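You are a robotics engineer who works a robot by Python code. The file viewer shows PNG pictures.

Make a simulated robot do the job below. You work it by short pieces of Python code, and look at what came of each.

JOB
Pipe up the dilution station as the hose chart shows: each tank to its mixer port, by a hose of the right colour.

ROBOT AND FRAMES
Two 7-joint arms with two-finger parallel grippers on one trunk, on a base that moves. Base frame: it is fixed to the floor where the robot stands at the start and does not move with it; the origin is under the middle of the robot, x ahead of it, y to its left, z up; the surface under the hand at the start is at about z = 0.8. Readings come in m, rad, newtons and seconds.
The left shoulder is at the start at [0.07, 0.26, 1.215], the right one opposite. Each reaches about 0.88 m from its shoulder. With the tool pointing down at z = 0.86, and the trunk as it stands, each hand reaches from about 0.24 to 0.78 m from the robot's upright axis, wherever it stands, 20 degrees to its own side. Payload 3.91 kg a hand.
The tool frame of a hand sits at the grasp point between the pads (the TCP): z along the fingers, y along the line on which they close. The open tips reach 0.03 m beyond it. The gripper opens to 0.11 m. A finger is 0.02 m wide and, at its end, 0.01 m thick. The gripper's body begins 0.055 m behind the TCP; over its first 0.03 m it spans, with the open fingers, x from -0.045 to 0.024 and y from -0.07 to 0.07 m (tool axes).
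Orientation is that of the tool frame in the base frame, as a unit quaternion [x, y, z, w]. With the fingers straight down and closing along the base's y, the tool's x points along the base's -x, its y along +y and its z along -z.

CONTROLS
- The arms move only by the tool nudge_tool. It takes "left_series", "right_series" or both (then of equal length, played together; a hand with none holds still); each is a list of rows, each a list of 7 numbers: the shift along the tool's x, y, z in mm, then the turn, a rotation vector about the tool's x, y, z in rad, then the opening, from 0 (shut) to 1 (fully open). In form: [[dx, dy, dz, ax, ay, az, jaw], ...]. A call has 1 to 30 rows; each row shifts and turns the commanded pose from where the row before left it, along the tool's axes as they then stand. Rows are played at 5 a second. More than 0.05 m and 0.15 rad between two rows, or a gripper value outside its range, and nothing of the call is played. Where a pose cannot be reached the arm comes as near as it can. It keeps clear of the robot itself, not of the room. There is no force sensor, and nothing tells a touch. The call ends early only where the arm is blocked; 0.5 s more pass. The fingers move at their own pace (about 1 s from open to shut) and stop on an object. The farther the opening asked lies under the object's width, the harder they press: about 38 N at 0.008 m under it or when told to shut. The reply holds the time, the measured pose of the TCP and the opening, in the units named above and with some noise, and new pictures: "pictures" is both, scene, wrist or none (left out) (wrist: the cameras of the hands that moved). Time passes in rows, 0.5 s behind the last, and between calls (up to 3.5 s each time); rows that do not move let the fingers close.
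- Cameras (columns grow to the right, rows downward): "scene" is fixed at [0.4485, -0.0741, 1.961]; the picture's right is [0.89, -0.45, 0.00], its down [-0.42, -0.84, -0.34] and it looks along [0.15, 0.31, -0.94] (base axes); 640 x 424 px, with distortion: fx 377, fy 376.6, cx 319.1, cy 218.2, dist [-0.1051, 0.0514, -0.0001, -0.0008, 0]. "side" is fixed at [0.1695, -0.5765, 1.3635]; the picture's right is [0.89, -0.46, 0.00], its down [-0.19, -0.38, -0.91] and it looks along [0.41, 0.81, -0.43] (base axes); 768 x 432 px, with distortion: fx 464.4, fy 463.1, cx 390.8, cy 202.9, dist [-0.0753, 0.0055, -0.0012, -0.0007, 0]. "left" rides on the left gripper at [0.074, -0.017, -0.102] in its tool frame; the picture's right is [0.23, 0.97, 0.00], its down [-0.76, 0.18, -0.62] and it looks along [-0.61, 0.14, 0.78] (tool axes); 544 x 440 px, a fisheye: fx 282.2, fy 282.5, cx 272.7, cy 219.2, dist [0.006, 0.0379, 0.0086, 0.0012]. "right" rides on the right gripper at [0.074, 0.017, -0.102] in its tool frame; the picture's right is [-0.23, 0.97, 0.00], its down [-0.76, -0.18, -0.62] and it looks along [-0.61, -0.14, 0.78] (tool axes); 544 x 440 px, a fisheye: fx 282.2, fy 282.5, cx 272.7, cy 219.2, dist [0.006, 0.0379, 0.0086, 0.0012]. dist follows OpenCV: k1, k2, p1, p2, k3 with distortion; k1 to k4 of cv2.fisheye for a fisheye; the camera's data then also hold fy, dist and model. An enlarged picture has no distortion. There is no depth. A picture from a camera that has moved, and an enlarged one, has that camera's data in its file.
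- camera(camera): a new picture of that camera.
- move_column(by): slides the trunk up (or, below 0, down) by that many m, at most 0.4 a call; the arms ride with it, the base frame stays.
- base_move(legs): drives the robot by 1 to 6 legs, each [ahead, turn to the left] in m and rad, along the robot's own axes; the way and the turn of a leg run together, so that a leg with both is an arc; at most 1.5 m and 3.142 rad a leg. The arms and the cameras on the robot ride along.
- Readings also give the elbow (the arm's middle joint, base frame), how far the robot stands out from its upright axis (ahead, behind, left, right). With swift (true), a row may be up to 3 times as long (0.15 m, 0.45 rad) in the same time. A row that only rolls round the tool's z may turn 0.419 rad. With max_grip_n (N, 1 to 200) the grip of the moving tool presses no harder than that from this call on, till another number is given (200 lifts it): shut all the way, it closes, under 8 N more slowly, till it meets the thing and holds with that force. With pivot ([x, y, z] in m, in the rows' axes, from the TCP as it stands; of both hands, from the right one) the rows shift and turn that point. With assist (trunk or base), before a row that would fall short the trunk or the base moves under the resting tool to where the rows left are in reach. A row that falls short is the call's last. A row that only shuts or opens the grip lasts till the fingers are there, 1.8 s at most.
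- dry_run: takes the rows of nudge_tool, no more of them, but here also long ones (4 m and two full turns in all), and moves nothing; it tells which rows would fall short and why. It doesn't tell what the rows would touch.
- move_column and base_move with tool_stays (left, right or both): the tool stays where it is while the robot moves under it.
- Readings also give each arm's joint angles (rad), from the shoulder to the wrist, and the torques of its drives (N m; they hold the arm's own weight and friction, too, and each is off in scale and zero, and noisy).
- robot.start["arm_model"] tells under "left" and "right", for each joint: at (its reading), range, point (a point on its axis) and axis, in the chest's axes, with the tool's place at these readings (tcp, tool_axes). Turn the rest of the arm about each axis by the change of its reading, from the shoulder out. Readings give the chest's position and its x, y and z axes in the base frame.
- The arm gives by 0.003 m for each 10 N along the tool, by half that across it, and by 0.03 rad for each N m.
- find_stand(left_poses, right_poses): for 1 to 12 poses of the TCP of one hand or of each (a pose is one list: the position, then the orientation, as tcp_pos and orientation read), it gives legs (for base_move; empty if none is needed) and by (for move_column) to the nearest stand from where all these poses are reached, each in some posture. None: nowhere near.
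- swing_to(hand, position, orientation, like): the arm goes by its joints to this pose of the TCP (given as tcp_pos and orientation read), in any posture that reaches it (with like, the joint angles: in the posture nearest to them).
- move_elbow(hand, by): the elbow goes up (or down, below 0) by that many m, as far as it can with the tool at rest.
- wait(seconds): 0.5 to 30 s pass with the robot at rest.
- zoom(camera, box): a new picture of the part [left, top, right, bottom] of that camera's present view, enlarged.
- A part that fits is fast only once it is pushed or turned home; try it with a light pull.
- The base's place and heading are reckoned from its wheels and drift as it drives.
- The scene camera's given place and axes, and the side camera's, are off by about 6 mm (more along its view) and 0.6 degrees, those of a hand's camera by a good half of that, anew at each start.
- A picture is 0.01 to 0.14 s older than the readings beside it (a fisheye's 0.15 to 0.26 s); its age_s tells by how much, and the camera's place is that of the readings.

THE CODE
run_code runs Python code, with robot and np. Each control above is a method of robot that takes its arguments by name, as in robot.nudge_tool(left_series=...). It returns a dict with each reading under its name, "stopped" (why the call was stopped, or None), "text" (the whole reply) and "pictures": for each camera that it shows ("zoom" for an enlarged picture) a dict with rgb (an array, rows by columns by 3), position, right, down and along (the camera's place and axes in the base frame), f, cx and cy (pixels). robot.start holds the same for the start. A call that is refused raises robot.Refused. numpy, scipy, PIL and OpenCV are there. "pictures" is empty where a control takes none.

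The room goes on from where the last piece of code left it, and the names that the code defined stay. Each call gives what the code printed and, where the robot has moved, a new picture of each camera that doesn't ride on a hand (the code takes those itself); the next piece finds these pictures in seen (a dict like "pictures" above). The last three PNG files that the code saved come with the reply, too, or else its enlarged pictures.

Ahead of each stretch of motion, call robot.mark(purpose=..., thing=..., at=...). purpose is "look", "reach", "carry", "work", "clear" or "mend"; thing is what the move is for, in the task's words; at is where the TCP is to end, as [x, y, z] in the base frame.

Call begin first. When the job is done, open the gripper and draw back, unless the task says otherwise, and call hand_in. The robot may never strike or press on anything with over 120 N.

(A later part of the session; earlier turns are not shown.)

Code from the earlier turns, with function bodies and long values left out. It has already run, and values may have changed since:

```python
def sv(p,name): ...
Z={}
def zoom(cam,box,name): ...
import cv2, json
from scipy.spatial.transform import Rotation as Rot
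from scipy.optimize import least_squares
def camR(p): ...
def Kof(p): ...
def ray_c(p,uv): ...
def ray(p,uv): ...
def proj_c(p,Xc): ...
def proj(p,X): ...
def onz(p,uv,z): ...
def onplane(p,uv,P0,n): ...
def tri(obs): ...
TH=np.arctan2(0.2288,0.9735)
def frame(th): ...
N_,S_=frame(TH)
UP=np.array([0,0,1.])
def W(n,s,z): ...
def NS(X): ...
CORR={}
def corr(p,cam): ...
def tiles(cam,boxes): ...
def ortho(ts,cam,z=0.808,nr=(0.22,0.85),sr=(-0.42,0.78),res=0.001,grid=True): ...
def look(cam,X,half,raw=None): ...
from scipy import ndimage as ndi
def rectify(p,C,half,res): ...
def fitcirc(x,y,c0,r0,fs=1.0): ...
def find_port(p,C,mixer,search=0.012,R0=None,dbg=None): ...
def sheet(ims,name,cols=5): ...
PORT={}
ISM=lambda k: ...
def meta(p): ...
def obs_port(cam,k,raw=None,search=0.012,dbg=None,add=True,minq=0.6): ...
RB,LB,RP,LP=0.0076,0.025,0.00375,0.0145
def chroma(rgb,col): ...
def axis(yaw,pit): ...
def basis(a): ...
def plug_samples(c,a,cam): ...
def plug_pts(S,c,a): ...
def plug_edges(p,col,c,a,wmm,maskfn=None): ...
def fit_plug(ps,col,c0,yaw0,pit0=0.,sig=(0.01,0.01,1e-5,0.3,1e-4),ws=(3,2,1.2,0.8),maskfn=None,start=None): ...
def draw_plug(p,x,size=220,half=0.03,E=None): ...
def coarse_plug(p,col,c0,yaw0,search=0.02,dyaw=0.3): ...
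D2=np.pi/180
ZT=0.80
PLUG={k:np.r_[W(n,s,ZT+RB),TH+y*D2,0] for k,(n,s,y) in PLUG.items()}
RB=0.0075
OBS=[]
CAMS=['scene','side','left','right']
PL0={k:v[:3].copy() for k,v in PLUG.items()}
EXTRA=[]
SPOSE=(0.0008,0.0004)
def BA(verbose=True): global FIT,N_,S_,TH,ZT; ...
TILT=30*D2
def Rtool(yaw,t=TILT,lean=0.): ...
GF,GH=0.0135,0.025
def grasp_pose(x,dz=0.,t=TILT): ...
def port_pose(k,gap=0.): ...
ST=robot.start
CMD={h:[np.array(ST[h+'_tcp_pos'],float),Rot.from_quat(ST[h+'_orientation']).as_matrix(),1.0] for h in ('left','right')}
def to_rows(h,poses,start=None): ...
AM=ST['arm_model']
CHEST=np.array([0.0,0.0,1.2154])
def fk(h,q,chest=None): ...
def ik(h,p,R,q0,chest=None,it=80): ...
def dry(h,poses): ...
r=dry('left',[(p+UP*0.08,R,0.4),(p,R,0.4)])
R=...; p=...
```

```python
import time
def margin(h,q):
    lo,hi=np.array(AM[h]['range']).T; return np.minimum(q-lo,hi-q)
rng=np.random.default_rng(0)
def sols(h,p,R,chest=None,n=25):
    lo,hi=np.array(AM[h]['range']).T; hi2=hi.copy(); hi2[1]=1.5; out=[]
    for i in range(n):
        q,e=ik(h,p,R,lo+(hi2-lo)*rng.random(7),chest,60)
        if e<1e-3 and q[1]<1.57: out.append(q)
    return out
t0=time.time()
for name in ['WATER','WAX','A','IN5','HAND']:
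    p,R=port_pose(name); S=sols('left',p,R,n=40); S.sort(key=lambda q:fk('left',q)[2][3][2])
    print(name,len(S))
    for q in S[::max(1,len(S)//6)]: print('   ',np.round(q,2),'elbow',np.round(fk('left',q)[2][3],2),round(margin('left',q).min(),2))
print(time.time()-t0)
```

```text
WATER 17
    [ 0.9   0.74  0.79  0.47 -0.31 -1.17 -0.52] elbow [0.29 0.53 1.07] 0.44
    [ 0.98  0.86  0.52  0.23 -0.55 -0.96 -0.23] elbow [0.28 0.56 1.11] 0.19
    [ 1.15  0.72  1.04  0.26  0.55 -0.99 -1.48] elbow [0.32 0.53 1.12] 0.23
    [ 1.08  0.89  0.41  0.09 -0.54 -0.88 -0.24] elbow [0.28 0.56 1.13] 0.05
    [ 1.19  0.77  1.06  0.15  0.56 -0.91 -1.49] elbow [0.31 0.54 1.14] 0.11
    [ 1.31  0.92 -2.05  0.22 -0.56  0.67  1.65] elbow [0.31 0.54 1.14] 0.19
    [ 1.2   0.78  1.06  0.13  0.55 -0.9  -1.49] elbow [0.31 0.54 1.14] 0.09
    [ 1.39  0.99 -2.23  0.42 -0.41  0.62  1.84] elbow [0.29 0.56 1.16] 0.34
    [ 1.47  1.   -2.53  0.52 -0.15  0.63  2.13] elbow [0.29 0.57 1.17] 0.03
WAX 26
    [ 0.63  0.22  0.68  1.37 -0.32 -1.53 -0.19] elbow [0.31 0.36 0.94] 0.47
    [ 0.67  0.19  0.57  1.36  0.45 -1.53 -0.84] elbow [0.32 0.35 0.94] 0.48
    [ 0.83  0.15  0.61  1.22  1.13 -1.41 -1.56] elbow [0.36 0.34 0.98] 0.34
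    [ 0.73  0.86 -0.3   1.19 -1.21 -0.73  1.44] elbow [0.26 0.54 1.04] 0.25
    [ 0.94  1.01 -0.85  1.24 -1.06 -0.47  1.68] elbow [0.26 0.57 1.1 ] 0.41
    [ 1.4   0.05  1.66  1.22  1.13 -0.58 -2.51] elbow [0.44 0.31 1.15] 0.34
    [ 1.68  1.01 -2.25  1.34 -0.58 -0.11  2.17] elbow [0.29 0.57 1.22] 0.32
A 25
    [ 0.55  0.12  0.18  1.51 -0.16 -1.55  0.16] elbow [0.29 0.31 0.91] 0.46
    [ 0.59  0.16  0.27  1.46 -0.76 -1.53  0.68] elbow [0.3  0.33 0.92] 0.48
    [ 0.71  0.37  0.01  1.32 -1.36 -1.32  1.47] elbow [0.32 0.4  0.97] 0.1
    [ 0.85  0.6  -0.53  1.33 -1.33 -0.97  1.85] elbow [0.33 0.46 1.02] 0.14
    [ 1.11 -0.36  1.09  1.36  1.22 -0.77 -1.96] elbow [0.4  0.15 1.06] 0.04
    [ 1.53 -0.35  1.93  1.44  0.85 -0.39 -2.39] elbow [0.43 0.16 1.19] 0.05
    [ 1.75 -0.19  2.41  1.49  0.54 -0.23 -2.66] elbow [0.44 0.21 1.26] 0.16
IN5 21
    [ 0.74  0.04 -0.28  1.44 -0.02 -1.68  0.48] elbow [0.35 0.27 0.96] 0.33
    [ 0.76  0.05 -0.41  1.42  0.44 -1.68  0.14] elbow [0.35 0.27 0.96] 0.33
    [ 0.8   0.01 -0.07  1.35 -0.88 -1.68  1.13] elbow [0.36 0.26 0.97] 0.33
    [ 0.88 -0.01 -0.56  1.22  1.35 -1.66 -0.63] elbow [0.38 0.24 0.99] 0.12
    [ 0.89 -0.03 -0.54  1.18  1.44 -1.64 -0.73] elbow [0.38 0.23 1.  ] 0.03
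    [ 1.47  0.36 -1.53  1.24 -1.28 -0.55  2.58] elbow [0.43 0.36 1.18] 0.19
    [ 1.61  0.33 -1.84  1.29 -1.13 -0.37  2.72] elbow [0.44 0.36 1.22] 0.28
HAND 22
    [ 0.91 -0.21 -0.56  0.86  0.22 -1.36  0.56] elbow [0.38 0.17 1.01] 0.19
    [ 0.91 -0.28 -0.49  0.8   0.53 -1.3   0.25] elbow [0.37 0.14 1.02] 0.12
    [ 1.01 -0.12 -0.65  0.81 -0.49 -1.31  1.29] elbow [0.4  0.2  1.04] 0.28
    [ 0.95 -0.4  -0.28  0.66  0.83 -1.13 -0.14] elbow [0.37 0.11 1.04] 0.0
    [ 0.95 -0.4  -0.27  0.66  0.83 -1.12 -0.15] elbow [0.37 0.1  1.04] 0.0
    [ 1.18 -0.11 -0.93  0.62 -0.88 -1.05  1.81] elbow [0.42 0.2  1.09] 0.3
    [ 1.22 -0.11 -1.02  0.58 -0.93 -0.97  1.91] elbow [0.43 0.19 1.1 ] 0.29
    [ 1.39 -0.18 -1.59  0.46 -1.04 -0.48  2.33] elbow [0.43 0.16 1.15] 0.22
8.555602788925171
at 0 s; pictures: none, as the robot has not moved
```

```python
def best(h,p,R,chest=None,n=24,fam=None):
    S=[q for q in sols(h,p,R,chest,n) if (fam is None or np.sign(q[5])==fam) and fk(h,q,chest)[2][3][2]>0.92]
    if not S: return 'none'
    q=max(S,key=lambda q:margin(h,q).min()); return '%d %s elbow %s m %.2f'%(len(S),np.round(q,2),np.round(NS(fk(h,q,chest)[2][3]),2),margin(h,q).min())
for k,x in PLUG.items():
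    p,R=grasp_pose(x); print(k,'L',best('left',p,R,fam=-1))
    if NS(p)[1]<0.2: print(k,'     R',best('right',p,R,fam=-1))
for k in ['PRE','HAND','WHEEL','LAST']:
    p,R=port_pose(k); print(k,'L',best('left',p,R,fam=-1)); print(k,'    R',best('right',p,R,fam=-1))
```

```text
G1f L 9 [ 1.22  0.1   1.71  1.7   0.95 -0.47 -1.66] elbow [0.48 0.23 1.08] m 0.50
G1r L 14 [ 1.42  0.13  1.94  1.48  0.69 -0.04 -1.42] elbow [0.5  0.24 1.15] m 0.53
G2r L 13 [ 0.49  0.69  0.25  1.12 -0.67 -1.31  1.27] elbow [0.34 0.44 0.98] m 0.69
G2l L 14 [ 1.34  0.27  1.82  1.17  0.81 -0.3  -1.83] elbow [0.49 0.29 1.13] m 0.66
Y1f L 11 [ 1.52 -0.14  2.23  2.22  0.46 -0.49 -1.55] elbow [0.49 0.13 1.18] m 0.26
Y1r L 14 [ 1.58 -0.2   2.28  2.13  0.39 -0.34 -1.46] elbow [0.48 0.11 1.2 ] m 0.21
Y2l L 10 [ 0.99  1.18 -1.3   1.7  -0.93 -0.63  2.31] elbow [0.34 0.54 1.13] m 0.53
Y2r L 6 [ 1.12  1.01 -1.4   1.63 -1.11 -0.72  2.61] elbow [0.39 0.49 1.12] m 0.36
Y3r L 10 [ 0.75  0.31 -0.51  1.15  0.15 -1.89  1.65] elbow [0.41 0.28 0.97] m 0.11
Y3f L 7 [ 1.58  0.33 -2.3   1.18 -1.33 -0.02 -2.17] elbow [0.5  0.26 1.2 ] m 0.14
Y4r L 12 [ 1.22  0.12 -1.19  0.68 -1.19 -0.03  0.54] elbow [0.48 0.17 1.09] m 0.27
Y4r      R none
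Y4f L 9 [ 1.28  0.3  -1.57  1.26 -0.92 -0.01  1.11] elbow [0.49 0.24 1.11] m 0.54
Y4f      R none
G3r L none
G3r      R none
G3f L none
G3f      R none
G4r L 7 [ 1.19  0.35 -1.61  1.92 -0.97 -0.57  1.77] elbow [0.48 0.26 1.08] m 0.49
G4r      R none
G4f L 2 [ 1.46  0.19 -2.05  2.04 -0.68 -0.62  2.05] elbow [0.5  0.2  1.16] m 0.47
G4f      R none
Bl L 19 [ 1.   -0.28 -0.89  0.71 -0.64 -1.42  1.94] elbow [0.4  0.04 1.04] m 0.12
Bl      R 13 [ 1.27  0.22 -1.56  1.23 -0.9  -0.46  1.87] elbow [ 0.35 -0.4   1.1 ] m 0.56
Br L none
Br      R 16 [ 1.36  0.27 -1.74  1.19 -0.79 -0.3   1.89] elbow [ 0.35 -0.42  1.13] m 0.67
PRE L 8 [ 1.01  0.07 -0.67  0.97 -1.01 -1.26  1.74] elbow [0.45 0.17 1.04] m 0.46
PRE     R none
HAND L 14 [ 1.11 -0.1  -0.78  0.7  -0.75 -1.19  1.61] elbow [0.45 0.1  1.07] m 0.30
HAND     R 11 [ 1.23 -0.25 -0.92  0.41 -0.74 -0.8   1.31] elbow [ 0.37 -0.23  1.11] m 0.15
WHEEL L none
WHEEL     R 15 [ 1.18 -0.08 -0.85  0.59 -0.83 -0.84  1.29] elbow [ 0.37 -0.3   1.09] m 0.33
LAST L none
LAST     R 10 [ 1.28  0.05 -1.17  0.57 -0.93 -0.51  1.51] elbow [ 0.37 -0.34  1.12] m 0.46
at 0 s; pictures: none, as the robot has not moved
```

```python
def fkb(h,Q,chest):
    m=AM[h]; n=len(Q); R=np.tile(np.eye(3),(n,1,1)); t=np.zeros((n,3)); pts=[];axs=[]
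    for i in range(7):
        a=np.array(m['axis'][i]);a=a/np.linalg.norm(a);p=np.array(m['point'][i]); pts.append(R@p+t); axs.append(R@a)
        K=np.array([[0,-a[2],a[1]],[a[2],0,-a[0]],[-a[1],a[0],0]]); d=(Q[:,i]-m['at'][i])[:,None,None]
        Ri=np.eye(3)+np.sin(d)*K+(1-np.cos(d))*(K@K); t=np.einsum('nij,nj->ni',R,p-Ri@p)+t; R=R@Ri
    return R@np.array(m['tcp'])+t+chest,R@np.array(m['tool_axes']).T,np.stack(pts,1)+chest,np.stack(axs,1)
def ikb(h,p,R,chest=CHEST,n=150,it=45,Q0=None,flip=False):
    lo,hi=np.array(AM[h]['range']).T; hi2=hi.copy()
    if not flip: hi2[1]=1.5
    Q=lo+(hi2-lo)*rng.random((n,7)) if Q0 is None else Q0.copy()
    for i in range(it):
        pp,RR,pts,axs=fkb(h,Q,chest); e=np.c_[p-pp,0.3*Rot.from_matrix(R@RR.transpose(0,2,1)).as_rotvec()]; en=np.linalg.norm(e,axis=1)
        J=np.concatenate([np.cross(axs,pp[:,None]-pts),0.3*axs],2).transpose(0,2,1); e=e*np.minimum(1,0.15/(en+1e-9))[:,None]
        for _ in range(2):
            dq=(J.transpose(0,2,1)@np.linalg.solve(J@J.transpose(0,2,1)+2e-4*np.eye(6),e[...,None]))[...,0]
            b=((dq<0)&(Q<=lo+1e-6))|((dq>0)&(Q>=hi2-1e-6)); J=J*(~b)[:,None,:]
        Q=np.clip(Q+dq,lo,hi2)
    ok=en<1e-3; return Q[ok],pts[ok]
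def best(h,p,R,chest=CHEST,all_=False):
    Q,pts=ikb(h,p,R,chest); lo,hi=np.array(AM[h]['range']).T
    ok=(pts[:,3,2]>0.93)&(np.abs(Q[:,5])<1.5); Q=Q[ok]; pts=pts[ok]
    if not len(Q): return 'none'
    m=np.minimum(Q-lo,hi-Q).min(1); i=m.argmax(); return '%3d %s elb %s m %.2f'%(len(Q),np.round(Q[i],1),np.round(NS(pts[i,3]),2),m[i])
t0=time.time()
for dz in (0,-0.1):
  ch=CHEST+UP*dz; print('--- trunk',dz)
  for k,x in PLUG.items():
    p,R=grasp_pose(x); print(k,'L',best('left',p,R,ch))
    if NS(p)[1]<0.2: print(k,'     R',best('right',p,R,ch))
  for k in ['WATER','CITRUS','A','IN1','IN5','D','PRE','HAND','WHEEL','LAST']:
    p,R=port_pose(k); print(k,'L',best('left',p,R,ch))
    if NS(p)[1]<0.1: print(k,'    R',best('right',p,R,ch))
print(time.time()-t0)
```

```text
--- trunk 0
G1f L  55 [ 1.4  0.2  2.   1.7  0.7 -0.4 -1.8] elb [0.5  0.25 1.15] m 0.57
G1r L  61 [ 1.4  0.1  2.   1.5  0.7 -0.  -1.4] elb [0.5  0.24 1.16] m 0.54
G2r L 100 [ 0.6  0.4  0.4  1.1  0.7 -1.3 -0.2] elb [0.38 0.35 0.95] m 0.72
G2l L  99 [ 0.4  0.7  0.4  1.2 -0.8 -1.3  1.2] elb [0.31 0.46 0.97] m 0.70
Y1f L  57 [ 1.5 -0.1  2.3  2.2  0.4 -0.5 -1.6] elb [0.49 0.13 1.19] m 0.28
Y1r L  58 [ 1.6 -0.2  2.3  2.1  0.3 -0.3 -1.5] elb [0.48 0.12 1.21] m 0.23
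Y2l L  55 [ 1.1  1.2 -1.5  1.7 -0.9 -0.6  2.4] elb [0.35 0.54 1.15] m 0.59
Y2r L  50 [ 1.3  1.  -1.7  1.6 -1.  -0.6  2.7] elb [0.41 0.48 1.15] m 0.30
Y3r L  53 [ 1.5  0.2 -2.4  0.8 -1.3  0.1 -2.4] elb [0.5  0.21 1.18] m 0.18
Y3f L  58 [ 1.6  0.3 -2.4  1.2 -1.3  0.  -2.1] elb [0.5  0.25 1.2 ] m 0.18
Y4r L  89 [ 1.4  0.2 -1.8  0.9 -0.8  0.3  1. ] elb [0.49 0.19 1.14] m 0.57
Y4r      R none
Y4f L  49 [ 1.4  0.3 -1.9  1.3 -0.7  0.1  1.3] elb [0.5  0.24 1.15] m 0.69
Y4f      R none
G3r L  30 [ 1.7  0.1 -2.4  1.5 -1.3  0.3 -1.3] elb [0.5  0.18 1.22] m 0.18
G3r      R none
G3f L  25 [ 1.7  0.1 -2.4  1.7 -1.3  0.3 -1.1] elb [0.5  0.17 1.23] m 0.21
G3f      R  49 [ 1.4 -0.4 -1.9  0.9 -0.9  0.4  0.8] elb [ 0.37 -0.17  1.14] m 0.00
G4r L  39 [ 1.3  0.3 -1.8  1.9 -0.8 -0.5  1.8] elb [0.49 0.25 1.11] m 0.58
G4r      R none
G4f L  37 [ 1.2  0.3 -1.7  2.  -1.  -0.7  2. ] elb [0.48 0.23 1.09] m 0.48
G4f      R none
Bl L  79 [ 0.9 -0.3 -0.9  0.8 -0.4 -1.5  1.7] elb [0.39 0.05 1.02] m 0.13
Bl      R  70 [ 1.4  0.2 -1.8  1.3 -0.8 -0.3  2.1] elb [ 0.36 -0.39  1.15] m 0.59
Br L none
Br      R  83 [ 1.4  0.3 -1.7  1.2 -0.8 -0.3  1.9] elb [ 0.35 -0.42  1.13] m 0.67
WATER L  91 [ 0.9  0.7  0.9  0.5  0.  -1.2 -0.9] elb [0.41 0.44 1.07] m 0.49
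CITRUS L  68 [ 1.5  1.  -1.8  1.4 -0.8 -0.3  2.2] elb [0.42 0.47 1.18] m 0.65
A L  81 [ 1.5  0.7 -1.9  1.4 -0.9 -0.4  2.4] elb [0.47 0.4  1.19] m 0.57
IN1 L  51 [ 1.7  0.8 -2.1  1.5 -0.9 -0.3  2.5] elb [0.46 0.42 1.25] m 0.49
IN5 L  34 [ 1.6  0.3 -1.8  1.3 -1.2 -0.4  2.7] elb [0.5  0.25 1.21] m 0.30
IN5     R none
D L  66 [ 0.7  0.1 -0.2  1.3 -0.8 -1.5  1.2] elb [0.4  0.22 0.96] m 0.52
D     R none
PRE L  86 [ 1.   0.1 -0.6  1.  -1.  -1.3  1.7] elb [0.45 0.17 1.03] m 0.46
PRE     R none
HAND L  84 [ 1.1 -0.1 -0.8  0.7 -0.8 -1.1  1.7] elb [0.45 0.1  1.08] m 0.30
HAND     R  89 [ 1.2 -0.2 -0.8  0.5 -0.7 -0.9  1.2] elb [ 0.37 -0.24  1.09] m 0.16
WHEEL L none
WHEEL     R  91 [ 1.2 -0.1 -0.9  0.6 -0.8 -0.8  1.3] elb [ 0.37 -0.3   1.1 ] m 0.33
LAST L none
LAST     R  92 [ 1.2  0.1 -1.   0.6 -0.9 -0.6  1.4] elb [ 0.37 -0.34  1.11] m 0.46
--- trunk -0.1
G1f L  50 [ 1.8  0.2  2.   1.9  0.6 -0.2 -2.1] elb [0.5  0.27 1.19] m 0.54
G1r L  64 [ 1.7  0.1  2.   1.6  0.6  0.1 -1.7] elb [0.5  0.24 1.16] m 0.55
G2r L  49 [ 1.6  0.2  1.8  1.3  0.9 -0.1 -1.9] elb [0.5  0.26 1.11] m 0.59
G2l L  47 [ 1.6  0.3  1.9  1.3  0.8 -0.1 -2.1] elb [0.5  0.29 1.13] m 0.64
Y1f L  30 [ 2.   0.   2.4  2.4  0.2 -0.4 -1.8] elb [0.48 0.19 1.25] m 0.12
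Y1r L  60 [ 1.9 -0.1  2.3  2.3  0.3 -0.2 -1.7] elb [0.47 0.13 1.23] m 0.22
Y2l L  46 [ 1.7  1.2 -1.9  1.8 -1.1 -0.5  2.6] elb [0.35 0.54 1.12] m 0.40
Y2r L  49 [ 1.9 -0.1  2.3  1.8  0.6 -0.3 -2.6] elb [0.47 0.13 1.22] m 0.26
Y3r L  62 [ 1.8  0.2 -2.4  1.  -1.4  0.2 -2.3] elb [0.5  0.23 1.16] m 0.11
Y3f L  39 [ 1.8  0.3 -2.4  1.4 -1.3  0.1 -2.1] elb [0.5  0.26 1.19] m 0.13
Y4r L  65 [ 1.6  0.2 -1.9  1.1 -0.8  0.4  1.2] elb [0.5  0.21 1.12] m 0.63
Y4r      R none
Y4f L  40 [ 1.6  0.3 -1.8  1.4 -0.8  0.2  1.4] elb [0.5  0.25 1.12] m 0.65
Y4f      R none
G3r L  24 [ 1.9  0.1 -2.4  1.7 -1.3  0.5 -1.3] elb [0.49 0.19 1.22] m 0.16
G3r      R none
G3f L  27 [ 1.9  0.1 -2.4  1.8 -1.2  0.5 -1.1] elb [0.48 0.18 1.22] m 0.20
G3f      R  43 [ 1.6 -0.3 -1.8  1.1 -1.   0.4  1. ] elb [ 0.38 -0.19  1.11] m 0.05
G4r L  47 [ 1.5  0.3 -1.7  2.1 -1.  -0.4  2.1] elb [0.5  0.25 1.09] m 0.43
G4r      R none
G4f L  35 [ 1.5  0.2 -1.7  2.2 -1.1 -0.5  2.3] elb [0.5  0.21 1.08] m 0.32
G4f      R  18 [ 1.9 -0.4 -2.1  1.8 -1.5  0.2 -1.5] elb [ 0.37 -0.17  1.2 ] m 0.00
Bl L  16 [ 1.4 -0.4 -1.3  0.4 -1.4 -0.8  2.8] elb [ 0.41 -0.01  1.08] m 0.00
Bl      R  38 [ 1.7  0.2 -1.9  1.4 -0.9 -0.2  2.3] elb [ 0.37 -0.4   1.14] m 0.60
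Br L none
Br      R  38 [ 1.6  0.3 -1.9  1.4 -0.8 -0.2  2.1] elb [ 0.36 -0.43  1.13] m 0.64
WATER L  95 [ 1.1  0.7  0.8  0.7  0.6 -1.4 -1.3] elb [0.44 0.42 1.01] m 0.61
CITRUS L  53 [ 1.8  1.  -2.   1.5 -0.9 -0.2  2.3] elb [0.42 0.47 1.16] m 0.52
A L  57 [ 1.8  0.8 -1.9  1.5 -1.  -0.3  2.5] elb [0.46 0.41 1.16] m 0.43
IN1 L  47 [ 2.   0.8 -2.1  1.6 -1.  -0.2  2.6] elb [0.44 0.42 1.21] m 0.43
IN5 L  26 [ 1.8  0.3 -1.9  1.3 -1.2 -0.2  2.8] elb [0.49 0.25 1.2 ] m 0.20
IN5     R none
D L  28 [ 1.7  0.4 -1.9  1.4 -1.1 -0.3  2.8] elb [0.5  0.27 1.16] m 0.23
D     R none
PRE L  40 [ 1.6  0.1 -1.7  1.  -1.2 -0.3  2.7] elb [0.5  0.17 1.14] m 0.23
PRE     R  89 [ 1.3 -0.4 -0.6  0.4 -0.6 -1.1  1.1] elb [ 0.37 -0.18  1.05] m 0.00
HAND L  59 [ 1.3 -0.1 -0.7  0.7 -1.2 -1.2  1.9] elb [0.47 0.09 1.04] m 0.28
HAND     R  94 [ 1.3 -0.2 -0.7  0.5 -1.  -1.   1.4] elb [ 0.38 -0.25  1.05] m 0.18
WHEEL L  73 [ 1.3 -0.3 -0.6  0.5 -0.4 -1.3  1.2] elb [0.43 0.03 1.03] m 0.07
WHEEL     R  75 [ 1.5 -0.1 -1.4  0.6 -1.1 -0.4  1.9] elb [ 0.39 -0.3   1.1 ] m 0.34
LAST L none
LAST     R  85 [ 1.6  0.1 -1.8  0.8 -1.  -0.1  2.1] elb [ 0.38 -0.35  1.13] m 0.47
7.769395589828491
at 0 s; pictures: none, as the robot has not moved
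```

```python
def fams(h,p,R,chest=CHEST):
    Q,pts=ikb(h,p,R,chest,n=200); lo,hi=np.array(AM[h]['range']).T
    ok=(pts[:,3,2]>0.92); Q=Q[ok]; pts=pts[ok]; m=np.minimum(Q-lo,hi-Q).min(1); out=[]
    for name,sel in (('down',np.abs(Q[:,2])<0.9),('out',Q[:,2]<=-0.9),('in',Q[:,2]>=0.9)):
        if sel.any(): i=np.where(sel)[0][m[sel].argmax()]; out.append('%s %s m%.2f'%(name,np.round(Q[i],1),m[i]))
    return ' | '.join(out) or 'none'
for k in ['G3r','G3f','G4r','G4f','Y1f','Y3f','Y4r','Br']:
  for h in ('left','right'):
    if h=='right' and k[:2] in('Y1','Y3'): continue
    for dz in (0,0.1,0.2):
        p,R=grasp_pose(PLUG[k]); print(k,h,dz,fams(h,p,R,CHEST+UP*dz))
for k in ['WATER','A','D','HAND']:
    for dz in (0.05,0.1): p,R=port_pose(k); print(k,dz,fams('left',p,R,CHEST+UP*dz))
```

```text
G3r left 0 out [ 1.6  0.1 -2.3  1.5 -1.3  0.3 -1.3] m0.15
G3r left 0.1 out [ 1.4  0.1 -2.4  1.2 -1.3  0.2 -1.4] m0.18
G3r left 0.2 down [ 0.6 -0.  -0.7  0.7  1.1 -1.7  1.6] m0.29 | out [ 1.1 -0.1 -2.4  0.6 -1.3  0.2 -1.7] m0.18 | in [ 0.9 -0.3  1.1  0.4  1.4 -0.   0.8] m0.09
G3r right 0 none
G3r right 0.1 none
G3r right 0.2 none
G3f left 0 out [ 1.7  0.1 -2.4  1.7 -1.2  0.3 -1.1] m0.21
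G3f left 0.1 out [ 1.4  0.1 -2.3  1.4 -1.3  0.2 -1.2] m0.19
G3f left 0.2 down [ 0.3  0.1 -0.6  1.2  0.  -1.9  2.6] m0.11 | out [ 1.1 -0.  -2.3  0.9 -1.2  0.1 -1.5] m0.22
G3f right 0 out [ 1.4 -0.4 -1.9  0.9 -0.9  0.4  0.8] m0.00
G3f right 0.1 none
G3f right 0.2 none
G4r left 0 out [ 1.3  0.3 -1.8  1.9 -0.8 -0.5  1.8] m0.58
G4r left 0.1 down [ 0.5  0.2 -0.8  1.6 -1.1 -0.9  1. ] m0.34 | out [ 1.   0.3 -1.7  1.7 -0.7 -0.6  1.4] m0.75
G4r left 0.2 down [ 0.4  0.2 -0.9  1.4 -0.7 -0.7  0.5] m0.60 | out [ 0.7  0.3 -1.5  1.4 -0.5 -0.5  1. ] m0.69
G4r right 0 none
G4r right 0.1 down [ 0.5 -0.2 -0.8  1.3 -0.7 -2.   2.6] m0.00 | out [ 0.5 -0.1 -1.1  1.3 -0.  -2.   2.1] m0.04
G4r right 0.2 out [ 0.5 -0.2 -1.2  1.  -0.  -1.6  2.2] m0.22
G4f left 0 out [ 1.2  0.3 -1.7  2.  -1.  -0.7  2. ] m0.48
G4f left 0.1 down [ 0.4  0.2 -0.9  1.7 -1.1 -1.   1. ] m0.32 | out [ 0.9  0.3 -1.7  1.8 -0.7 -0.7  1.5] m0.71
G4f left 0.2 down [ 0.3  0.2 -0.9  1.5 -0.6 -0.9  0.4] m0.57 | out [ 0.6  0.3 -1.5  1.5 -0.5 -0.7  1. ] m0.69
G4f right 0 none
G4f right 0.1 none
G4f right 0.2 out [ 0.4 -0.1 -1.5  1.1  0.8 -1.7  1.7] m0.26
Y1f left 0 out [ 1.7  1.  -2.5  2.2 -1.4 -0.5 -1.7] m0.07 | in [ 1.5 -0.1  2.3  2.2  0.4 -0.5 -1.6] m0.28
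Y1f left 0.1 down [-0.3  0.5  0.1  2.   0.  -1.8  1.7] m0.23 | out [ 1.3  1.  -2.3  1.9 -1.2 -0.7 -1.9] m0.25 | in [ 1.3 -0.2  2.3  2.   0.3 -0.5 -1.3] m0.24
Y1f left 0.2 down [-0.2  0.5 -0.2  1.6  0.9 -1.5  1.1] m0.52 | out [ 1.   0.9 -2.1  1.6 -1.  -0.7 -2.1] m0.44 | in [ 1.1 -0.2  2.3  1.7  0.2 -0.4 -1.1] m0.23
Y3f left 0 out [ 1.6  0.3 -2.3  1.2 -1.3  0.  -2.2] m0.17 | in [ 1.7 -0.3  2.5  1.4  0.2  0.5 -1.2] m0.08
Y3f left 0.1 down [ 0.7  0.2 -0.7  0.9  1.2 -1.7  0.9] m0.31 | out [ 1.3  0.2 -2.3  0.8 -1.2 -0.1 -2.3] m0.25 | in [ 1.4 -0.3  2.4  1.1  0.2  0.5 -1.1] m0.12
Y3f left 0.2 down [ 0.6  0.2 -0.6  0.7 -0.1 -1.4  2. ] m0.62 | out [ 0.9  0.2 -0.9  0.4 -0.7 -1.1  2.8] m0.25 | in [ 1.  -0.1  1.9  0.4  0.7  0.6 -0.4] m0.32
Y4r left 0 down [ 0.9 -0.2  0.3  0.7 -1.2 -1.4 -0.3] m0.23 | out [ 1.4  0.2 -1.8  0.9 -0.8  0.4  1. ] m0.57 | in [ 1.5 -0.3  2.4  0.7  1.1  0.1  2.7] m0.09
Y4r left 0.1 down [ 0.9 -0.1  0.1  0.3 -0.8 -1.  -0.7] m0.29 | out [ 1.2  0.  -2.1  0.5 -0.5  0.6  1. ] m0.41 | in [ 1.1 -0.3  1.   0.2  0.8 -0.9 -2.4] m0.12
Y4r left 0.2 none
Y4r right 0 none
Y4r right 0.1 none
Y4r right 0.2 none
Br left 0 none
Br left 0.1 none
Br left 0.2 none
Br right 0 down [ 0.8  0.  -0.3  1.1 -1.  -1.1  0.9] m0.45 | out [ 1.3  0.3 -1.7  1.2 -0.8 -0.3  1.9] m0.66
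Br right 0.1 down [ 0.9  0.1 -0.9  0.9 -0.7 -0.7  1. ] m0.55 | out [ 1.1  0.2 -1.4  0.9 -0.7 -0.4  1.4] m0.60
Br right 0.2 down [ 0.8 -0.2 -0.   0.3 -0.1 -0.6 -0.3] m0.23 | out [ 1.  -0.2 -2.5  0.2 -0.2  0.3  2.1] m0.10
WATER 0.05 none
WATER 0.1 none
A 0.05 down [ 0.5  0.3  0.1  1.4 -0.8 -1.3  0.9] m0.67 | out [ 1.4  0.7 -1.8  1.3 -0.8 -0.4  2.3] m0.67 | in [ 1.5 -0.3  2.1  1.4  0.7 -0.3 -2.4] m0.12
A 0.1 down [ 0.5  0.4 -0.2  1.2 -0.7 -1.1  1. ] m0.76 | out [ 1.2  0.7 -1.8  1.2 -0.7 -0.5  2.2] m0.77 | in [ 1.5 -0.2  2.4  1.3  0.5 -0.3 -2.5] m0.19
D 0.05 down [ 0.8  0.2 -0.5  1.2 -0.8 -1.3  1.4] m0.64 | out [ 1.3  0.4 -1.7  1.2 -1.  -0.5  2.5] m0.50 | in [ 1.7 -0.4  2.6  1.3  0.3 -0.1 -2.4] m0.00
D 0.1 down [ 0.8  0.3 -0.8  1.1 -0.8 -1.   1.6] m0.71 | out [ 0.9  0.3 -0.9  1.1 -0.8 -1.   1.7] m0.65 | in [ 1.5 -0.4  2.5  1.2  0.2 -0.1 -2.4] m0.02
HAND 0.05 down [ 1.1 -0.1 -0.8  0.6 -0.6 -1.1  1.5] m0.28 | out [ 1.1 -0.1 -0.9  0.6 -0.6 -1.   1.6] m0.27 | in [ 1.3 -0.4  1.6  0.   0.8  0.3 -1.1] m0.00
HAND 0.1 down [ 1.  -0.2 -0.8  0.4 -0.3 -1.   1.2] m0.20 | out [ 1.1 -0.2 -0.9  0.3 -0.4 -0.9  1.4] m0.18 | in [ 1.2 -0.4  2.1  0.1  0.4  0.6 -1.7] m0.04
at 0 s; pictures: none, as the robot has not moved
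```

```python
def Rz(a): return Rot.from_rotvec([0,0,a]).as_matrix()
def mdown(h,p,R,dz,hd=0.,xy=(0,0)):
    Q,pts=ikb(h,Rz(-hd)@(p-np.r_[xy,0]),Rz(-hd)@R,CHEST+UP*dz,n=80,it=35); lo,hi=np.array(AM[h]['range']).T
    if not len(Q): return -9
    ok=(pts[:,3,2]>0.93)&(np.abs(Q[:,2])<1.6)
    return np.minimum(Q-lo,hi-Q).min(1)[ok].max() if ok.any() else -9
T={k:grasp_pose(x) for k,x in PLUG.items()}; T.update({k:port_pose(k) for k in ['WATER','FOAM','WAX','IN1','A','IN5','D','PRE','HAND','WHEEL','LAST']})
t0=time.time()
for k,(p,R) in T.items():
    print('%6s'%k,' || '.join(' '.join('%5.2f'%m if m>-1 else '  -  ' for m in [mdown('left',p,R,dz,hd*D2) for dz in (-0.1,0,0.1,0.2)]) for hd in (0,-12,-22)))
print(time.time()-t0)
```

```text
G1f  0.35  0.38  0.62  0.95 ||  0.14  0.12  0.67  0.88 ||   -    0.09  0.70  0.77
   G1r  0.26  0.27  0.55  0.84 ||  0.36  0.28  0.58  0.86 ||  0.13  0.09  0.58  0.87
   G2r  0.44  0.71  0.85   -   ||  0.22  0.66  0.97  0.45 ||  0.23  0.65  0.91  0.57
   G2l  0.39  0.70  0.93   -   ||  0.27  0.65  0.97  0.56 ||  0.21  0.64  0.96  0.60
   Y1f  0.02  0.10  0.22  0.52 ||  0.00  0.04  0.30  0.60 ||   -    0.09  0.48  0.73
   Y1r  0.07  0.07  0.18  0.48 ||  0.11  0.20  0.24  0.54 ||  0.06  0.01  0.35  0.61
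   Y2l  0.21  0.56  0.85  1.06 ||  0.27  0.63  0.89  1.14 ||  0.11  0.39  0.61  0.88
   Y2r  0.12  0.37  0.80  1.05 ||  0.13  0.35  0.78  1.09 ||  0.08  0.42  0.77  1.00
   Y3r  0.04  0.11  0.51   -   ||  0.15  0.18  0.35  0.64 ||  0.22  0.31  0.36  0.69
   Y3f   -    0.02  0.29  0.63 ||  0.07  0.12  0.19  0.59 ||  0.23  0.24  0.27  0.49
   Y4r  0.39  0.39  0.29   -   ||  0.43  0.58  0.64  0.39 ||  0.46  0.63  0.71  0.80
   Y4f  0.40  0.54  0.59  0.28 ||  0.43  0.61  0.48  0.73 ||  0.49  0.67  0.83  0.94
   G3r   -     -     -    0.29 ||   -     -     -    0.11 ||   -     -    0.00  0.10
   G3f   -     -     -    0.11 ||   -     -     -    0.06 ||   -     -     -    0.04
   G4r  0.21  0.48  0.60  0.69 ||  0.22  0.30  0.65  0.91 ||  0.04  0.25  0.52  0.84
   G4f  0.23  0.32  0.68  0.69 ||  0.11  0.30  0.57  0.87 ||   -    0.16  0.45  0.76
    Bl  0.12  0.13   -     -   ||   -    0.34  0.37   -   ||   -    0.20  0.54  0.50
    Br   -     -     -     -   ||  0.21  0.27  0.13   -   ||   -    0.33  0.46   -  
 WATER  0.60  0.50   -     -   ||  0.54  0.66   -     -   ||  0.52  0.65   -     -  
  FOAM  0.46  0.71  0.62   -   ||  0.37  0.76  0.79   -   ||  0.23  0.50  0.79   -  
   WAX  0.27  0.63  0.82  0.72 ||  0.34  0.62  0.87  0.94 ||  0.22  0.46  0.80  1.04
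   IN1  0.11  0.29  0.62  0.82 ||  0.07  0.22  0.51  0.87 ||  0.05  0.31  0.69  0.91
     A  0.24  0.46  0.77  0.86 ||  0.19  0.41  0.74  0.98 ||  0.07  0.55  0.79  1.02
   IN5  0.07  0.33  0.58  0.67 ||   -    0.21  0.51  0.84 ||  0.03  0.10  0.42  0.79
     D  0.12  0.54  0.71  0.63 ||  0.07  0.29  0.73  0.93 ||  0.08  0.20  0.65  1.00
   PRE  0.17  0.46  0.47   -   ||  0.04  0.41  0.71  0.70 ||   -    0.28  0.62  0.91
  HAND  0.28  0.30  0.20   -   ||  0.19  0.52  0.60  0.42 ||   -    0.35  0.70  0.77
 WHEEL  0.07   -     -     -   ||  0.36  0.41  0.34   -   ||  0.12  0.46  0.65  0.43
  LAST   -     -     -     -   ||  0.19   -     -     -   ||  0.41  0.47  0.36   -  
24.20134997367859
at 0 s; pictures: none, as the robot has not moved
```

```python
def campose_tool(cam='left'):
    # nominal camera pose in the tool frame
    sg=-1 if cam=='left' else 1
    return np.array([0.0735,sg*0.0173,-0.1008])
pL=Z['left0']; pT,RT=CMD['left'][:2]
print(RT.T@(pL['position']-pT), RT.T@camR(pL))
ims=[]
for sg in (-1,1):
    X=pT+RT@np.array([0,sg*0.058,0.015]); p=look('left',X,0.03,pL); pc=corr(p,'left'); im=p['rgb'].copy(); Z['fin',sg]=p
    for y in (0.055,0.065):
        Q=pT+np.array([[0.01,sg*y,-0.01],[0.01,sg*y,0.03],[-0.01,sg*y,0.03],[-0.01,sg*y,-0.01]])@RT.T
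        cv2.polylines(im,[(proj(pc,Q)*16).astype(np.int32)],False,(255,0,0),1,cv2.LINE_AA,4)
    ims.append(im)
sheet(ims,'a.png',2)
zoom('side',[240,60,360,200],'rg')
zoom('scene',[160,90,260,195],'lg')
```

```text
[ 0.0733 -0.018  -0.1007] [[ 0.2289 -0.7629 -0.6047]
 [ 0.9734  0.179   0.1427]
 [-0.0006 -0.6213  0.7836]]
at 0 s; pictures: a.png, rg.png, lg.png
```

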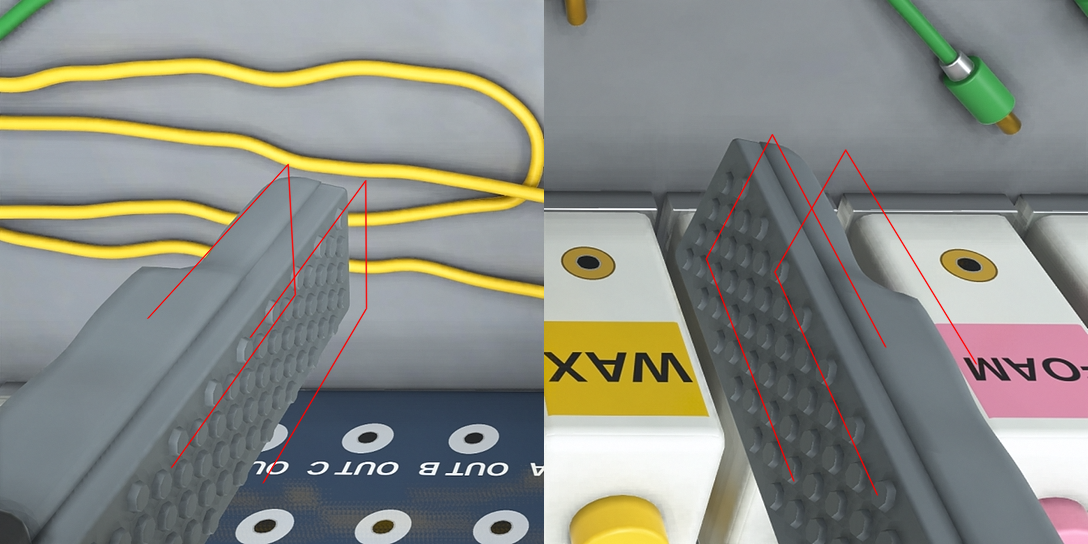

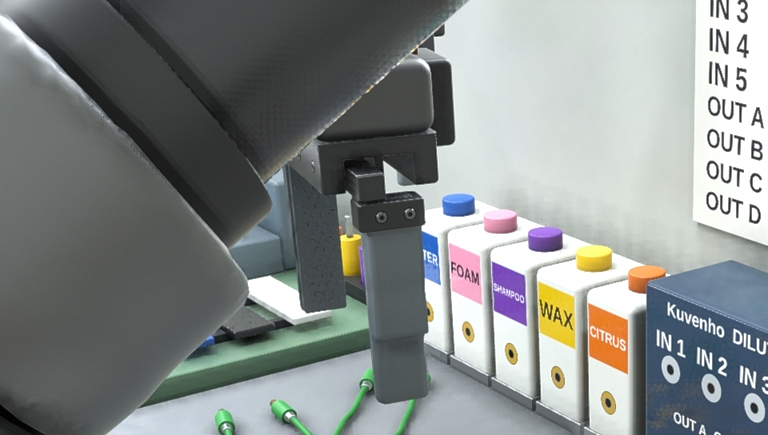

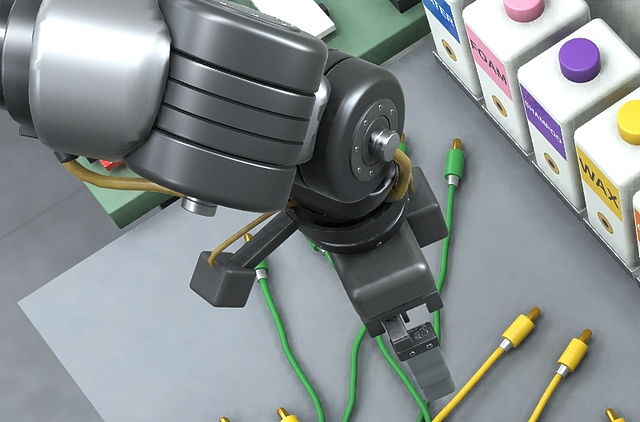

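```python
def curve(h,p,R,dz,hd=0.,nshow=10,sel=lambda Q:np.abs(Q[:,2])<1.7):
    Q,pts=ikb(h,Rz(-hd)@p,Rz(-hd)@R,CHEST+UP*dz,n=500); lo,hi=np.array(AM[h]['range']).T
    if not len(Q): print('  none'); return
    k=sel(Q); Q=Q[k]; pts=pts[k]; o=np.argsort(Q[:,4]); m=np.minimum(Q-lo,hi-Q).min(1)
    for v in np.linspace(-1.4,1.4,nshow):
        c=np.where(np.abs(Q[:,4]-v)<0.15)[0]
        if len(c): i=c[m[c].argmax()]; print('  ',np.round(Q[i],2),'elb',np.round(NS(Rz(hd)@pts[i,3]),2),'m %.2f'%m[i])
for k in ('G3r','G3f'):
    for t in (30,26):
        print(k,t); curve('left',*grasp_pose(PLUG[k],t=t*D2),0.21)
print('hover'); x=PLUG['G3r'].copy(); x[3]-=30*D2; curve('left',*grasp_pose(x,0.08),0.21)
for k in ('PRE','C'):
    print(k); curve('left',*port_pose(k),0.1)
```

```text
G3r 30
   [ 0.89  0.01 -1.07  0.23 -1.3  -0.97 -2.42] elb [0.41 0.15 1.2 ] m 0.16
   [ 0.68  0.07 -0.47  0.55 -1.16 -1.56 -2.69] elb [0.38 0.19 1.15] m 0.30
   [ 0.56  0.07 -0.35  0.75 -0.93 -1.71 -2.96] elb [0.35 0.2  1.12] m 0.04
   [ 0.46  0.08 -0.43  0.95 -0.32 -1.77  2.79] elb [0.32 0.21 1.1 ] m 0.21
   [ 0.46  0.08 -0.44  0.95 -0.29 -1.77  2.77] elb [0.32 0.21 1.1 ] m 0.23
   [ 0.46  0.08 -0.6   0.95  0.27 -1.77  2.33] elb [0.31 0.21 1.1 ] m 0.23
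   [ 0.48  0.05 -0.68  0.88  0.61 -1.76  2.05] elb [0.32 0.2  1.1 ] m 0.25
   [ 0.52 -0.   -0.7   0.75  0.92 -1.71  1.77] elb [0.32 0.17 1.11] m 0.29
   [ 0.55 -0.06 -0.66  0.65  1.07 -1.65  1.61] elb [0.33 0.15 1.12] m 0.35
   [ 0.92 -0.25  1.38  0.25  1.3   0.25  0.72] elb [0.41 0.11 1.2 ] m 0.15
G3r 26
   [ 0.66  0.1  -0.46  0.62 -1.26 -1.51 -2.62] elb [0.38 0.21 1.14] m 0.21
   [ 0.62  0.09 -0.39  0.68 -1.2  -1.58 -2.7 ] elb [0.37 0.21 1.13] m 0.27
   [ 0.51  0.08 -0.29  0.85 -0.93 -1.71 -3.  ] elb [0.34 0.21 1.11] m 0.00
   [ 0.42  0.09 -0.38  1.02 -0.32 -1.75  2.76] elb [0.31 0.22 1.09] m 0.24
   [ 0.42  0.09 -0.39  1.03 -0.3  -1.75  2.74] elb [0.31 0.22 1.09] m 0.26
   [ 0.42  0.09 -0.54  1.03  0.28 -1.75  2.3 ] elb [0.3  0.22 1.09] m 0.26
   [ 0.44  0.07 -0.61  0.98  0.56 -1.74  2.07] elb [0.31 0.21 1.09] m 0.26
   [ 0.48  0.03 -0.66  0.87  0.89 -1.71  1.78] elb [0.31 0.19 1.1 ] m 0.29
   [ 0.51 -0.03 -0.62  0.75  1.11 -1.65  1.55] elb [0.32 0.16 1.11] m 0.36
   [ 0.55 -0.1  -0.5   0.63  1.25 -1.52  1.37] elb [0.33 0.14 1.12] m 0.21
G3f 30
   [ 0.49  0.   -0.21  0.8  -1.28 -1.86 -2.63] elb [0.32 0.19 1.11] m 0.15
   [ 0.45  0.   -0.21  0.88 -1.17 -1.87 -2.75] elb [0.31 0.19 1.1 ] m 0.13
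   [ 0.4   0.02 -0.25  0.99 -0.93 -1.88 -2.96] elb [0.3  0.2  1.09] m 0.04
   [ 0.34  0.07 -0.44  1.13 -0.33 -1.86  2.86] elb [0.28 0.22 1.08] m 0.14
   [ 0.34  0.09 -0.56  1.15 -0.01 -1.86  2.62] elb [0.28 0.22 1.08] m 0.15
   [ 0.34  0.09 -0.56  1.15  0.01 -1.86  2.61] elb [0.28 0.22 1.08] m 0.15
   [ 0.37  0.1  -0.71  1.12  0.4  -1.86  2.33] elb [0.28 0.22 1.08] m 0.14
   [ 0.4   0.09 -0.79  1.07  0.64 -1.87  2.14] elb [0.29 0.21 1.08] m 0.14
   [ 0.45  0.05 -0.91  0.95  1.03 -1.88  1.82] elb [0.3  0.2  1.09] m 0.13
   [ 0.49 -0.01 -0.93  0.79  1.3  -1.85  1.57] elb [0.31 0.17 1.1 ] m 0.15
G3f 26
   [ 0.46  0.01 -0.16  0.87 -1.35 -1.84 -2.61] elb [0.31 0.19 1.1 ] m 0.12
   [ 0.41  0.01 -0.17  0.97 -1.18 -1.85 -2.78] elb [0.3  0.2  1.09] m 0.16
   [ 0.31  0.08 -0.4   1.2  -0.32 -1.83  2.82] elb [0.27 0.22 1.07] m 0.17
   [ 0.31  0.1  -0.51  1.21 -0.03 -1.83  2.61] elb [0.27 0.23 1.07] m 0.18
   [ 0.31  0.1  -0.52  1.21  0.02 -1.83  2.58] elb [0.27 0.23 1.07] m 0.18
   [ 0.33  0.11 -0.63  1.19  0.33 -1.83  2.35] elb [0.27 0.23 1.08] m 0.17
   [ 0.36  0.11 -0.75  1.14  0.66 -1.84  2.11] elb [0.28 0.22 1.08] m 0.17
   [ 0.4   0.08 -0.84  1.06  0.97 -1.85  1.86] elb [0.29 0.21 1.08] m 0.16
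   [ 0.45  0.03 -0.89  0.92  1.27 -1.85  1.58] elb [0.3  0.19 1.09] m 0.16
hover
   [ 0.33  0.14 -0.39  1.45 -0.63 -1.98  2.56] elb [0.28 0.24 1.08] m 0.02
   [ 0.34  0.2  -0.53  1.48 -0.33 -1.96  2.38] elb [0.28 0.26 1.08] m 0.05
   [ 0.37  0.25 -0.69  1.49 -0.01 -1.95  2.19] elb [0.29 0.28 1.09] m 0.05
   [ 0.37  0.25 -0.7   1.49  0.01 -1.95  2.18] elb [0.29 0.28 1.09] m 0.05
   [ 0.42  0.29 -0.87  1.48  0.35 -1.96  1.98] elb [0.31 0.28 1.1 ] m 0.04
   [ 0.48  0.31 -1.02  1.45  0.63 -1.98  1.81] elb [0.32 0.29 1.11] m 0.02
PRE
   [ 1.03  0.07 -1.07  0.75 -0.73 -0.92  1.77] elb [0.45 0.17 1.13] m 0.47
   [ 0.94  0.06 -0.89  0.8  -0.61 -1.04  1.53] elb [0.44 0.17 1.11] m 0.46
   [ 0.82  0.02 -0.67  0.88 -0.29 -1.16  1.09] elb [0.41 0.16 1.08] m 0.42
   [ 0.76 -0.05 -0.55  0.9   0.02 -1.19  0.72] elb [0.39 0.14 1.06] m 0.35
   [ 0.73 -0.14 -0.43  0.87  0.32 -1.16  0.35] elb [0.37 0.12 1.06] m 0.26
   [ 0.75 -0.27 -0.21  0.79  0.63 -1.02 -0.09] elb [0.36 0.08 1.07] m 0.13
C
   [ 0.71  0.35 -0.55  1.16 -0.72 -1.1   1.35] elb [0.4  0.3  1.06] m 0.75
   [ 0.65  0.3  -0.43  1.18 -0.62 -1.16  1.17] elb [0.38 0.28 1.04] m 0.71
   [ 0.57  0.2  -0.26  1.23 -0.3  -1.24  0.73] elb [0.36 0.25 1.02] m 0.60
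   [ 0.53  0.1  -0.17  1.24  0.01 -1.26  0.36] elb [0.35 0.22 1.01] m 0.51
   [ 0.53  0.   -0.09  1.23  0.32 -1.24 -0.02] elb [0.34 0.19 1.01] m 0.41
   [ 0.58 -0.13  0.08  1.18  0.64 -1.15 -0.47] elb [0.34 0.14 1.02] m 0.27
at 0 s; pictures: none, as the robot has not moved
```

```python
LOG=[]
def note(r,h='left'):
    global LAST,CHEST_NOW,QNOW
    LAST=r; CHEST_NOW=np.array(r['chest position']); QNOW=np.array(r[h+'_joint angles']); LOG.append({k:v for k,v in r.items() if k!='pictures'})
    p=np.array(r[h+'_tcp_pos']); R=Rot.from_quat(r[h+'_orientation']).as_matrix()
    print('t %.1f'%r['clock'],'stopped' if r['stopped'] else '',r['stopped'] or '','tcp',NS(p),'err mm',np.round(NS(p-CMD[h][0])*1e3,1),'mrad',np.round(Rot.from_matrix(CMD[h][1].T@R).as_rotvec()*1e3,0),'open',r[h+'_opening'],'q',np.round(QNOW,2),'chest',round(CHEST_NOW[2],3))
    return p,R
x=PLUG['G3r'].copy(); ph=x[:3]+UP*0.14-axis(x[3],0)*0.01; Rh=Rtool(TH+65*D2,12*D2)
curve('left',ph,Rh,0.2)
Q,pts=ikb('left',ph,Rh,CHEST+UP*0.2,n=400); i=np.argmin(np.abs(Q[:,4]-0.3)+(np.abs(Q[:,2])>1.5)*9); like=Q[i]; print(like)
```

```text
[ 1.19  0.49 -1.7   1.6  -1.44 -0.48 -2.21] elb [0.47 0.32 1.28] m 0.03
   [ 0.26 -0.11  0.2   1.68 -0.94 -2.    2.06] elb [0.24 0.18 1.06] m 0.00
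   [ 0.23 -0.02  0.03  1.72 -0.63 -1.96  1.91] elb [0.24 0.21 1.05] m 0.05
   [ 0.22  0.07 -0.11  1.73 -0.34 -1.94  1.77] elb [0.24 0.23 1.05] m 0.07
   [ 0.23  0.15 -0.28  1.74 -0.01 -1.93  1.61] elb [0.25 0.26 1.06] m 0.08
   [ 0.23  0.16 -0.3   1.74  0.03 -1.93  1.59] elb [0.25 0.26 1.06] m 0.08
   [ 0.27  0.23 -0.46  1.73  0.33 -1.94  1.44] elb [0.26 0.28 1.06] m 0.07
   [ 0.33  0.3  -0.64  1.71  0.65 -1.96  1.28] elb [0.28 0.3  1.08] m 0.04
   [ 0.41  0.36 -0.83  1.68  0.96 -2.01  1.13] elb [0.31 0.31 1.09] m 0.00
[ 0.2639  0.2275 -0.4446  1.7361  0.3038 -1.9376  1.4536]
at 0 s; pictures: none, as the robot has not moved
```

```python
for k in ('G3r','G3f'):
  x=PLUG[k]
  for dz in (0.0,0.03,0.06,0.10):
    print(k,dz,' | '.join(' '.join('%5.2f'%mdown('left',x[:3]+UP*(GH+dz)-axis(TH+hd*D2,0)*GF,Rtool(TH+hd*D2,t*D2),0.2) for hd in (30,60,85,110)) for t in (10,20,30)))
```

```text
G3r 0.0  0.52  0.46  0.39  0.36 |  0.64  0.46  0.35  0.28 |  0.63  0.40  0.26  0.29
G3r 0.03  0.42  0.34  0.28  0.24 |  0.51  0.33  0.23  0.16 |  0.54  0.28  0.16  0.09
G3r 0.06  0.32  0.25  0.19  0.15 |  0.41  0.24  0.13  0.06 |  0.43  0.20  0.07 -9.00
G3r 0.1  0.19  0.12  0.07  0.03 |  0.28  0.12  0.01 -9.00 |  0.32  0.08 -9.00 -9.00
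G3f 0.0  0.51  0.40  0.34  0.30 |  0.57  0.37  0.26  0.20 |  0.55  0.30  0.18  0.11
G3f 0.03  0.39  0.30  0.24  0.20 |  0.45  0.27  0.17  0.10 |  0.44  0.21  0.09  0.01
G3f 0.06  0.30  0.21  0.15  0.10 |  0.36  0.18  0.08  0.01 |  0.35  0.12 -9.00 -9.00
G3f 0.1  0.17  0.08  0.02 -9.00 |  0.23  0.06 -9.00 -9.00 |  0.24  0.01 -9.00 -9.00
at 0 s; pictures: none, as the robot has not moved
```

```python
x=PLUG['G3r']; ph=x[:3]+UP*0.14-N_*0.015; Rh=Rtool(TH+25*D2,30*D2)
Q,pts=ikb('left',ph,Rh,CHEST+UP*0.2,n=400); i=np.argmin(np.abs(Q[:,4]-0.1)+(np.abs(Q[:,2])>1.5)*9); like=Q[i]; print(like,ph)
robot.mark(purpose='reach',thing='green hose plug',at=ph.tolist())
r=robot.move_column(by=0.2); CMD['left'][0]=CMD['left'][0]+UP*0.2; CMD['right'][0]=CMD['right'][0]+UP*0.2; note(r)
r=robot.swing_to(hand='left',position=ph.tolist(),orientation=Rot.from_matrix(Rh).as_quat().tolist(),like=like.tolist())
CMD['left'][:2]=[ph,Rh]; note(r); print(r['text'])
def hand(name=None):
    p=robot.camera(camera='left')['pictures']['left']
    if name: sv(p,name+'.png')
    return p
h1=hand('h')
```

```text
[ 0.2346  0.5184 -0.7908  1.949   0.0804 -1.6761  1.38  ] [0.4607 0.2632 0.9474]
t 3.0   tcp [0.5345 0.31   1.3391] err mm [-0.1  0.4 -1.8] mrad [0. 2. 0.] open 0.1102 q [-0.5   2.37  0.54  1.94 -1.19  0.58  2.46] chest 1.416
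t 7.2   tcp [0.5072 0.1565 0.9467] err mm [-0.   0.6 -0.7] mrad [ 2. -3. -1.] open 0.1102 q [ 0.24  0.52 -0.8   1.95  0.08 -1.68  1.38] chest 1.415
clock: 7.2
left_tcp_pos: [0.4606, 0.2638, 0.9467]
left_orientation: [-0.312, 0.914, 0.083, 0.247]
left_opening: 0.1102
left_joint angles: [0.237, 0.522, -0.796, 1.951, 0.084, -1.677, 1.382]
left_joint torques: [9.73, 2.54, 3.57, 5.91, 0.64, 0.21, 0.24]
left_elbow: [0.1715, 0.4293, 1.0908]
right_tcp_pos: [0.3164, 0.0069, 1.364]
right_orientation: [0.0, 1.0, -0.001, 0.0]
right_opening: 0.1098
right_joint angles: [2.133, -0.003, -1.325, 2.098, -1.461, 0.599, -2.505]
right_joint torques: [14.66, 3.46, 4.16, -4.63, 0.03, 0.04, -0.06]
right_elbow: [0.3868, -0.2289, 1.6268]
trunk travel left (down, up): [-0.925, 0.015]
robot x, y, heading: [0.0004, -0.0029, -0.003]
stands out: [0.519, 0.284, 0.509, 0.323]
chest position: [0.0, 0.0005, 1.4152]
chest axes: [[1.0, 0.0, 0.0001], [0.0, 1.0, -0.0003], [-0.0001, 0.0003, 1.0]]
at 7 s; pictures: scene, side, h.png
```

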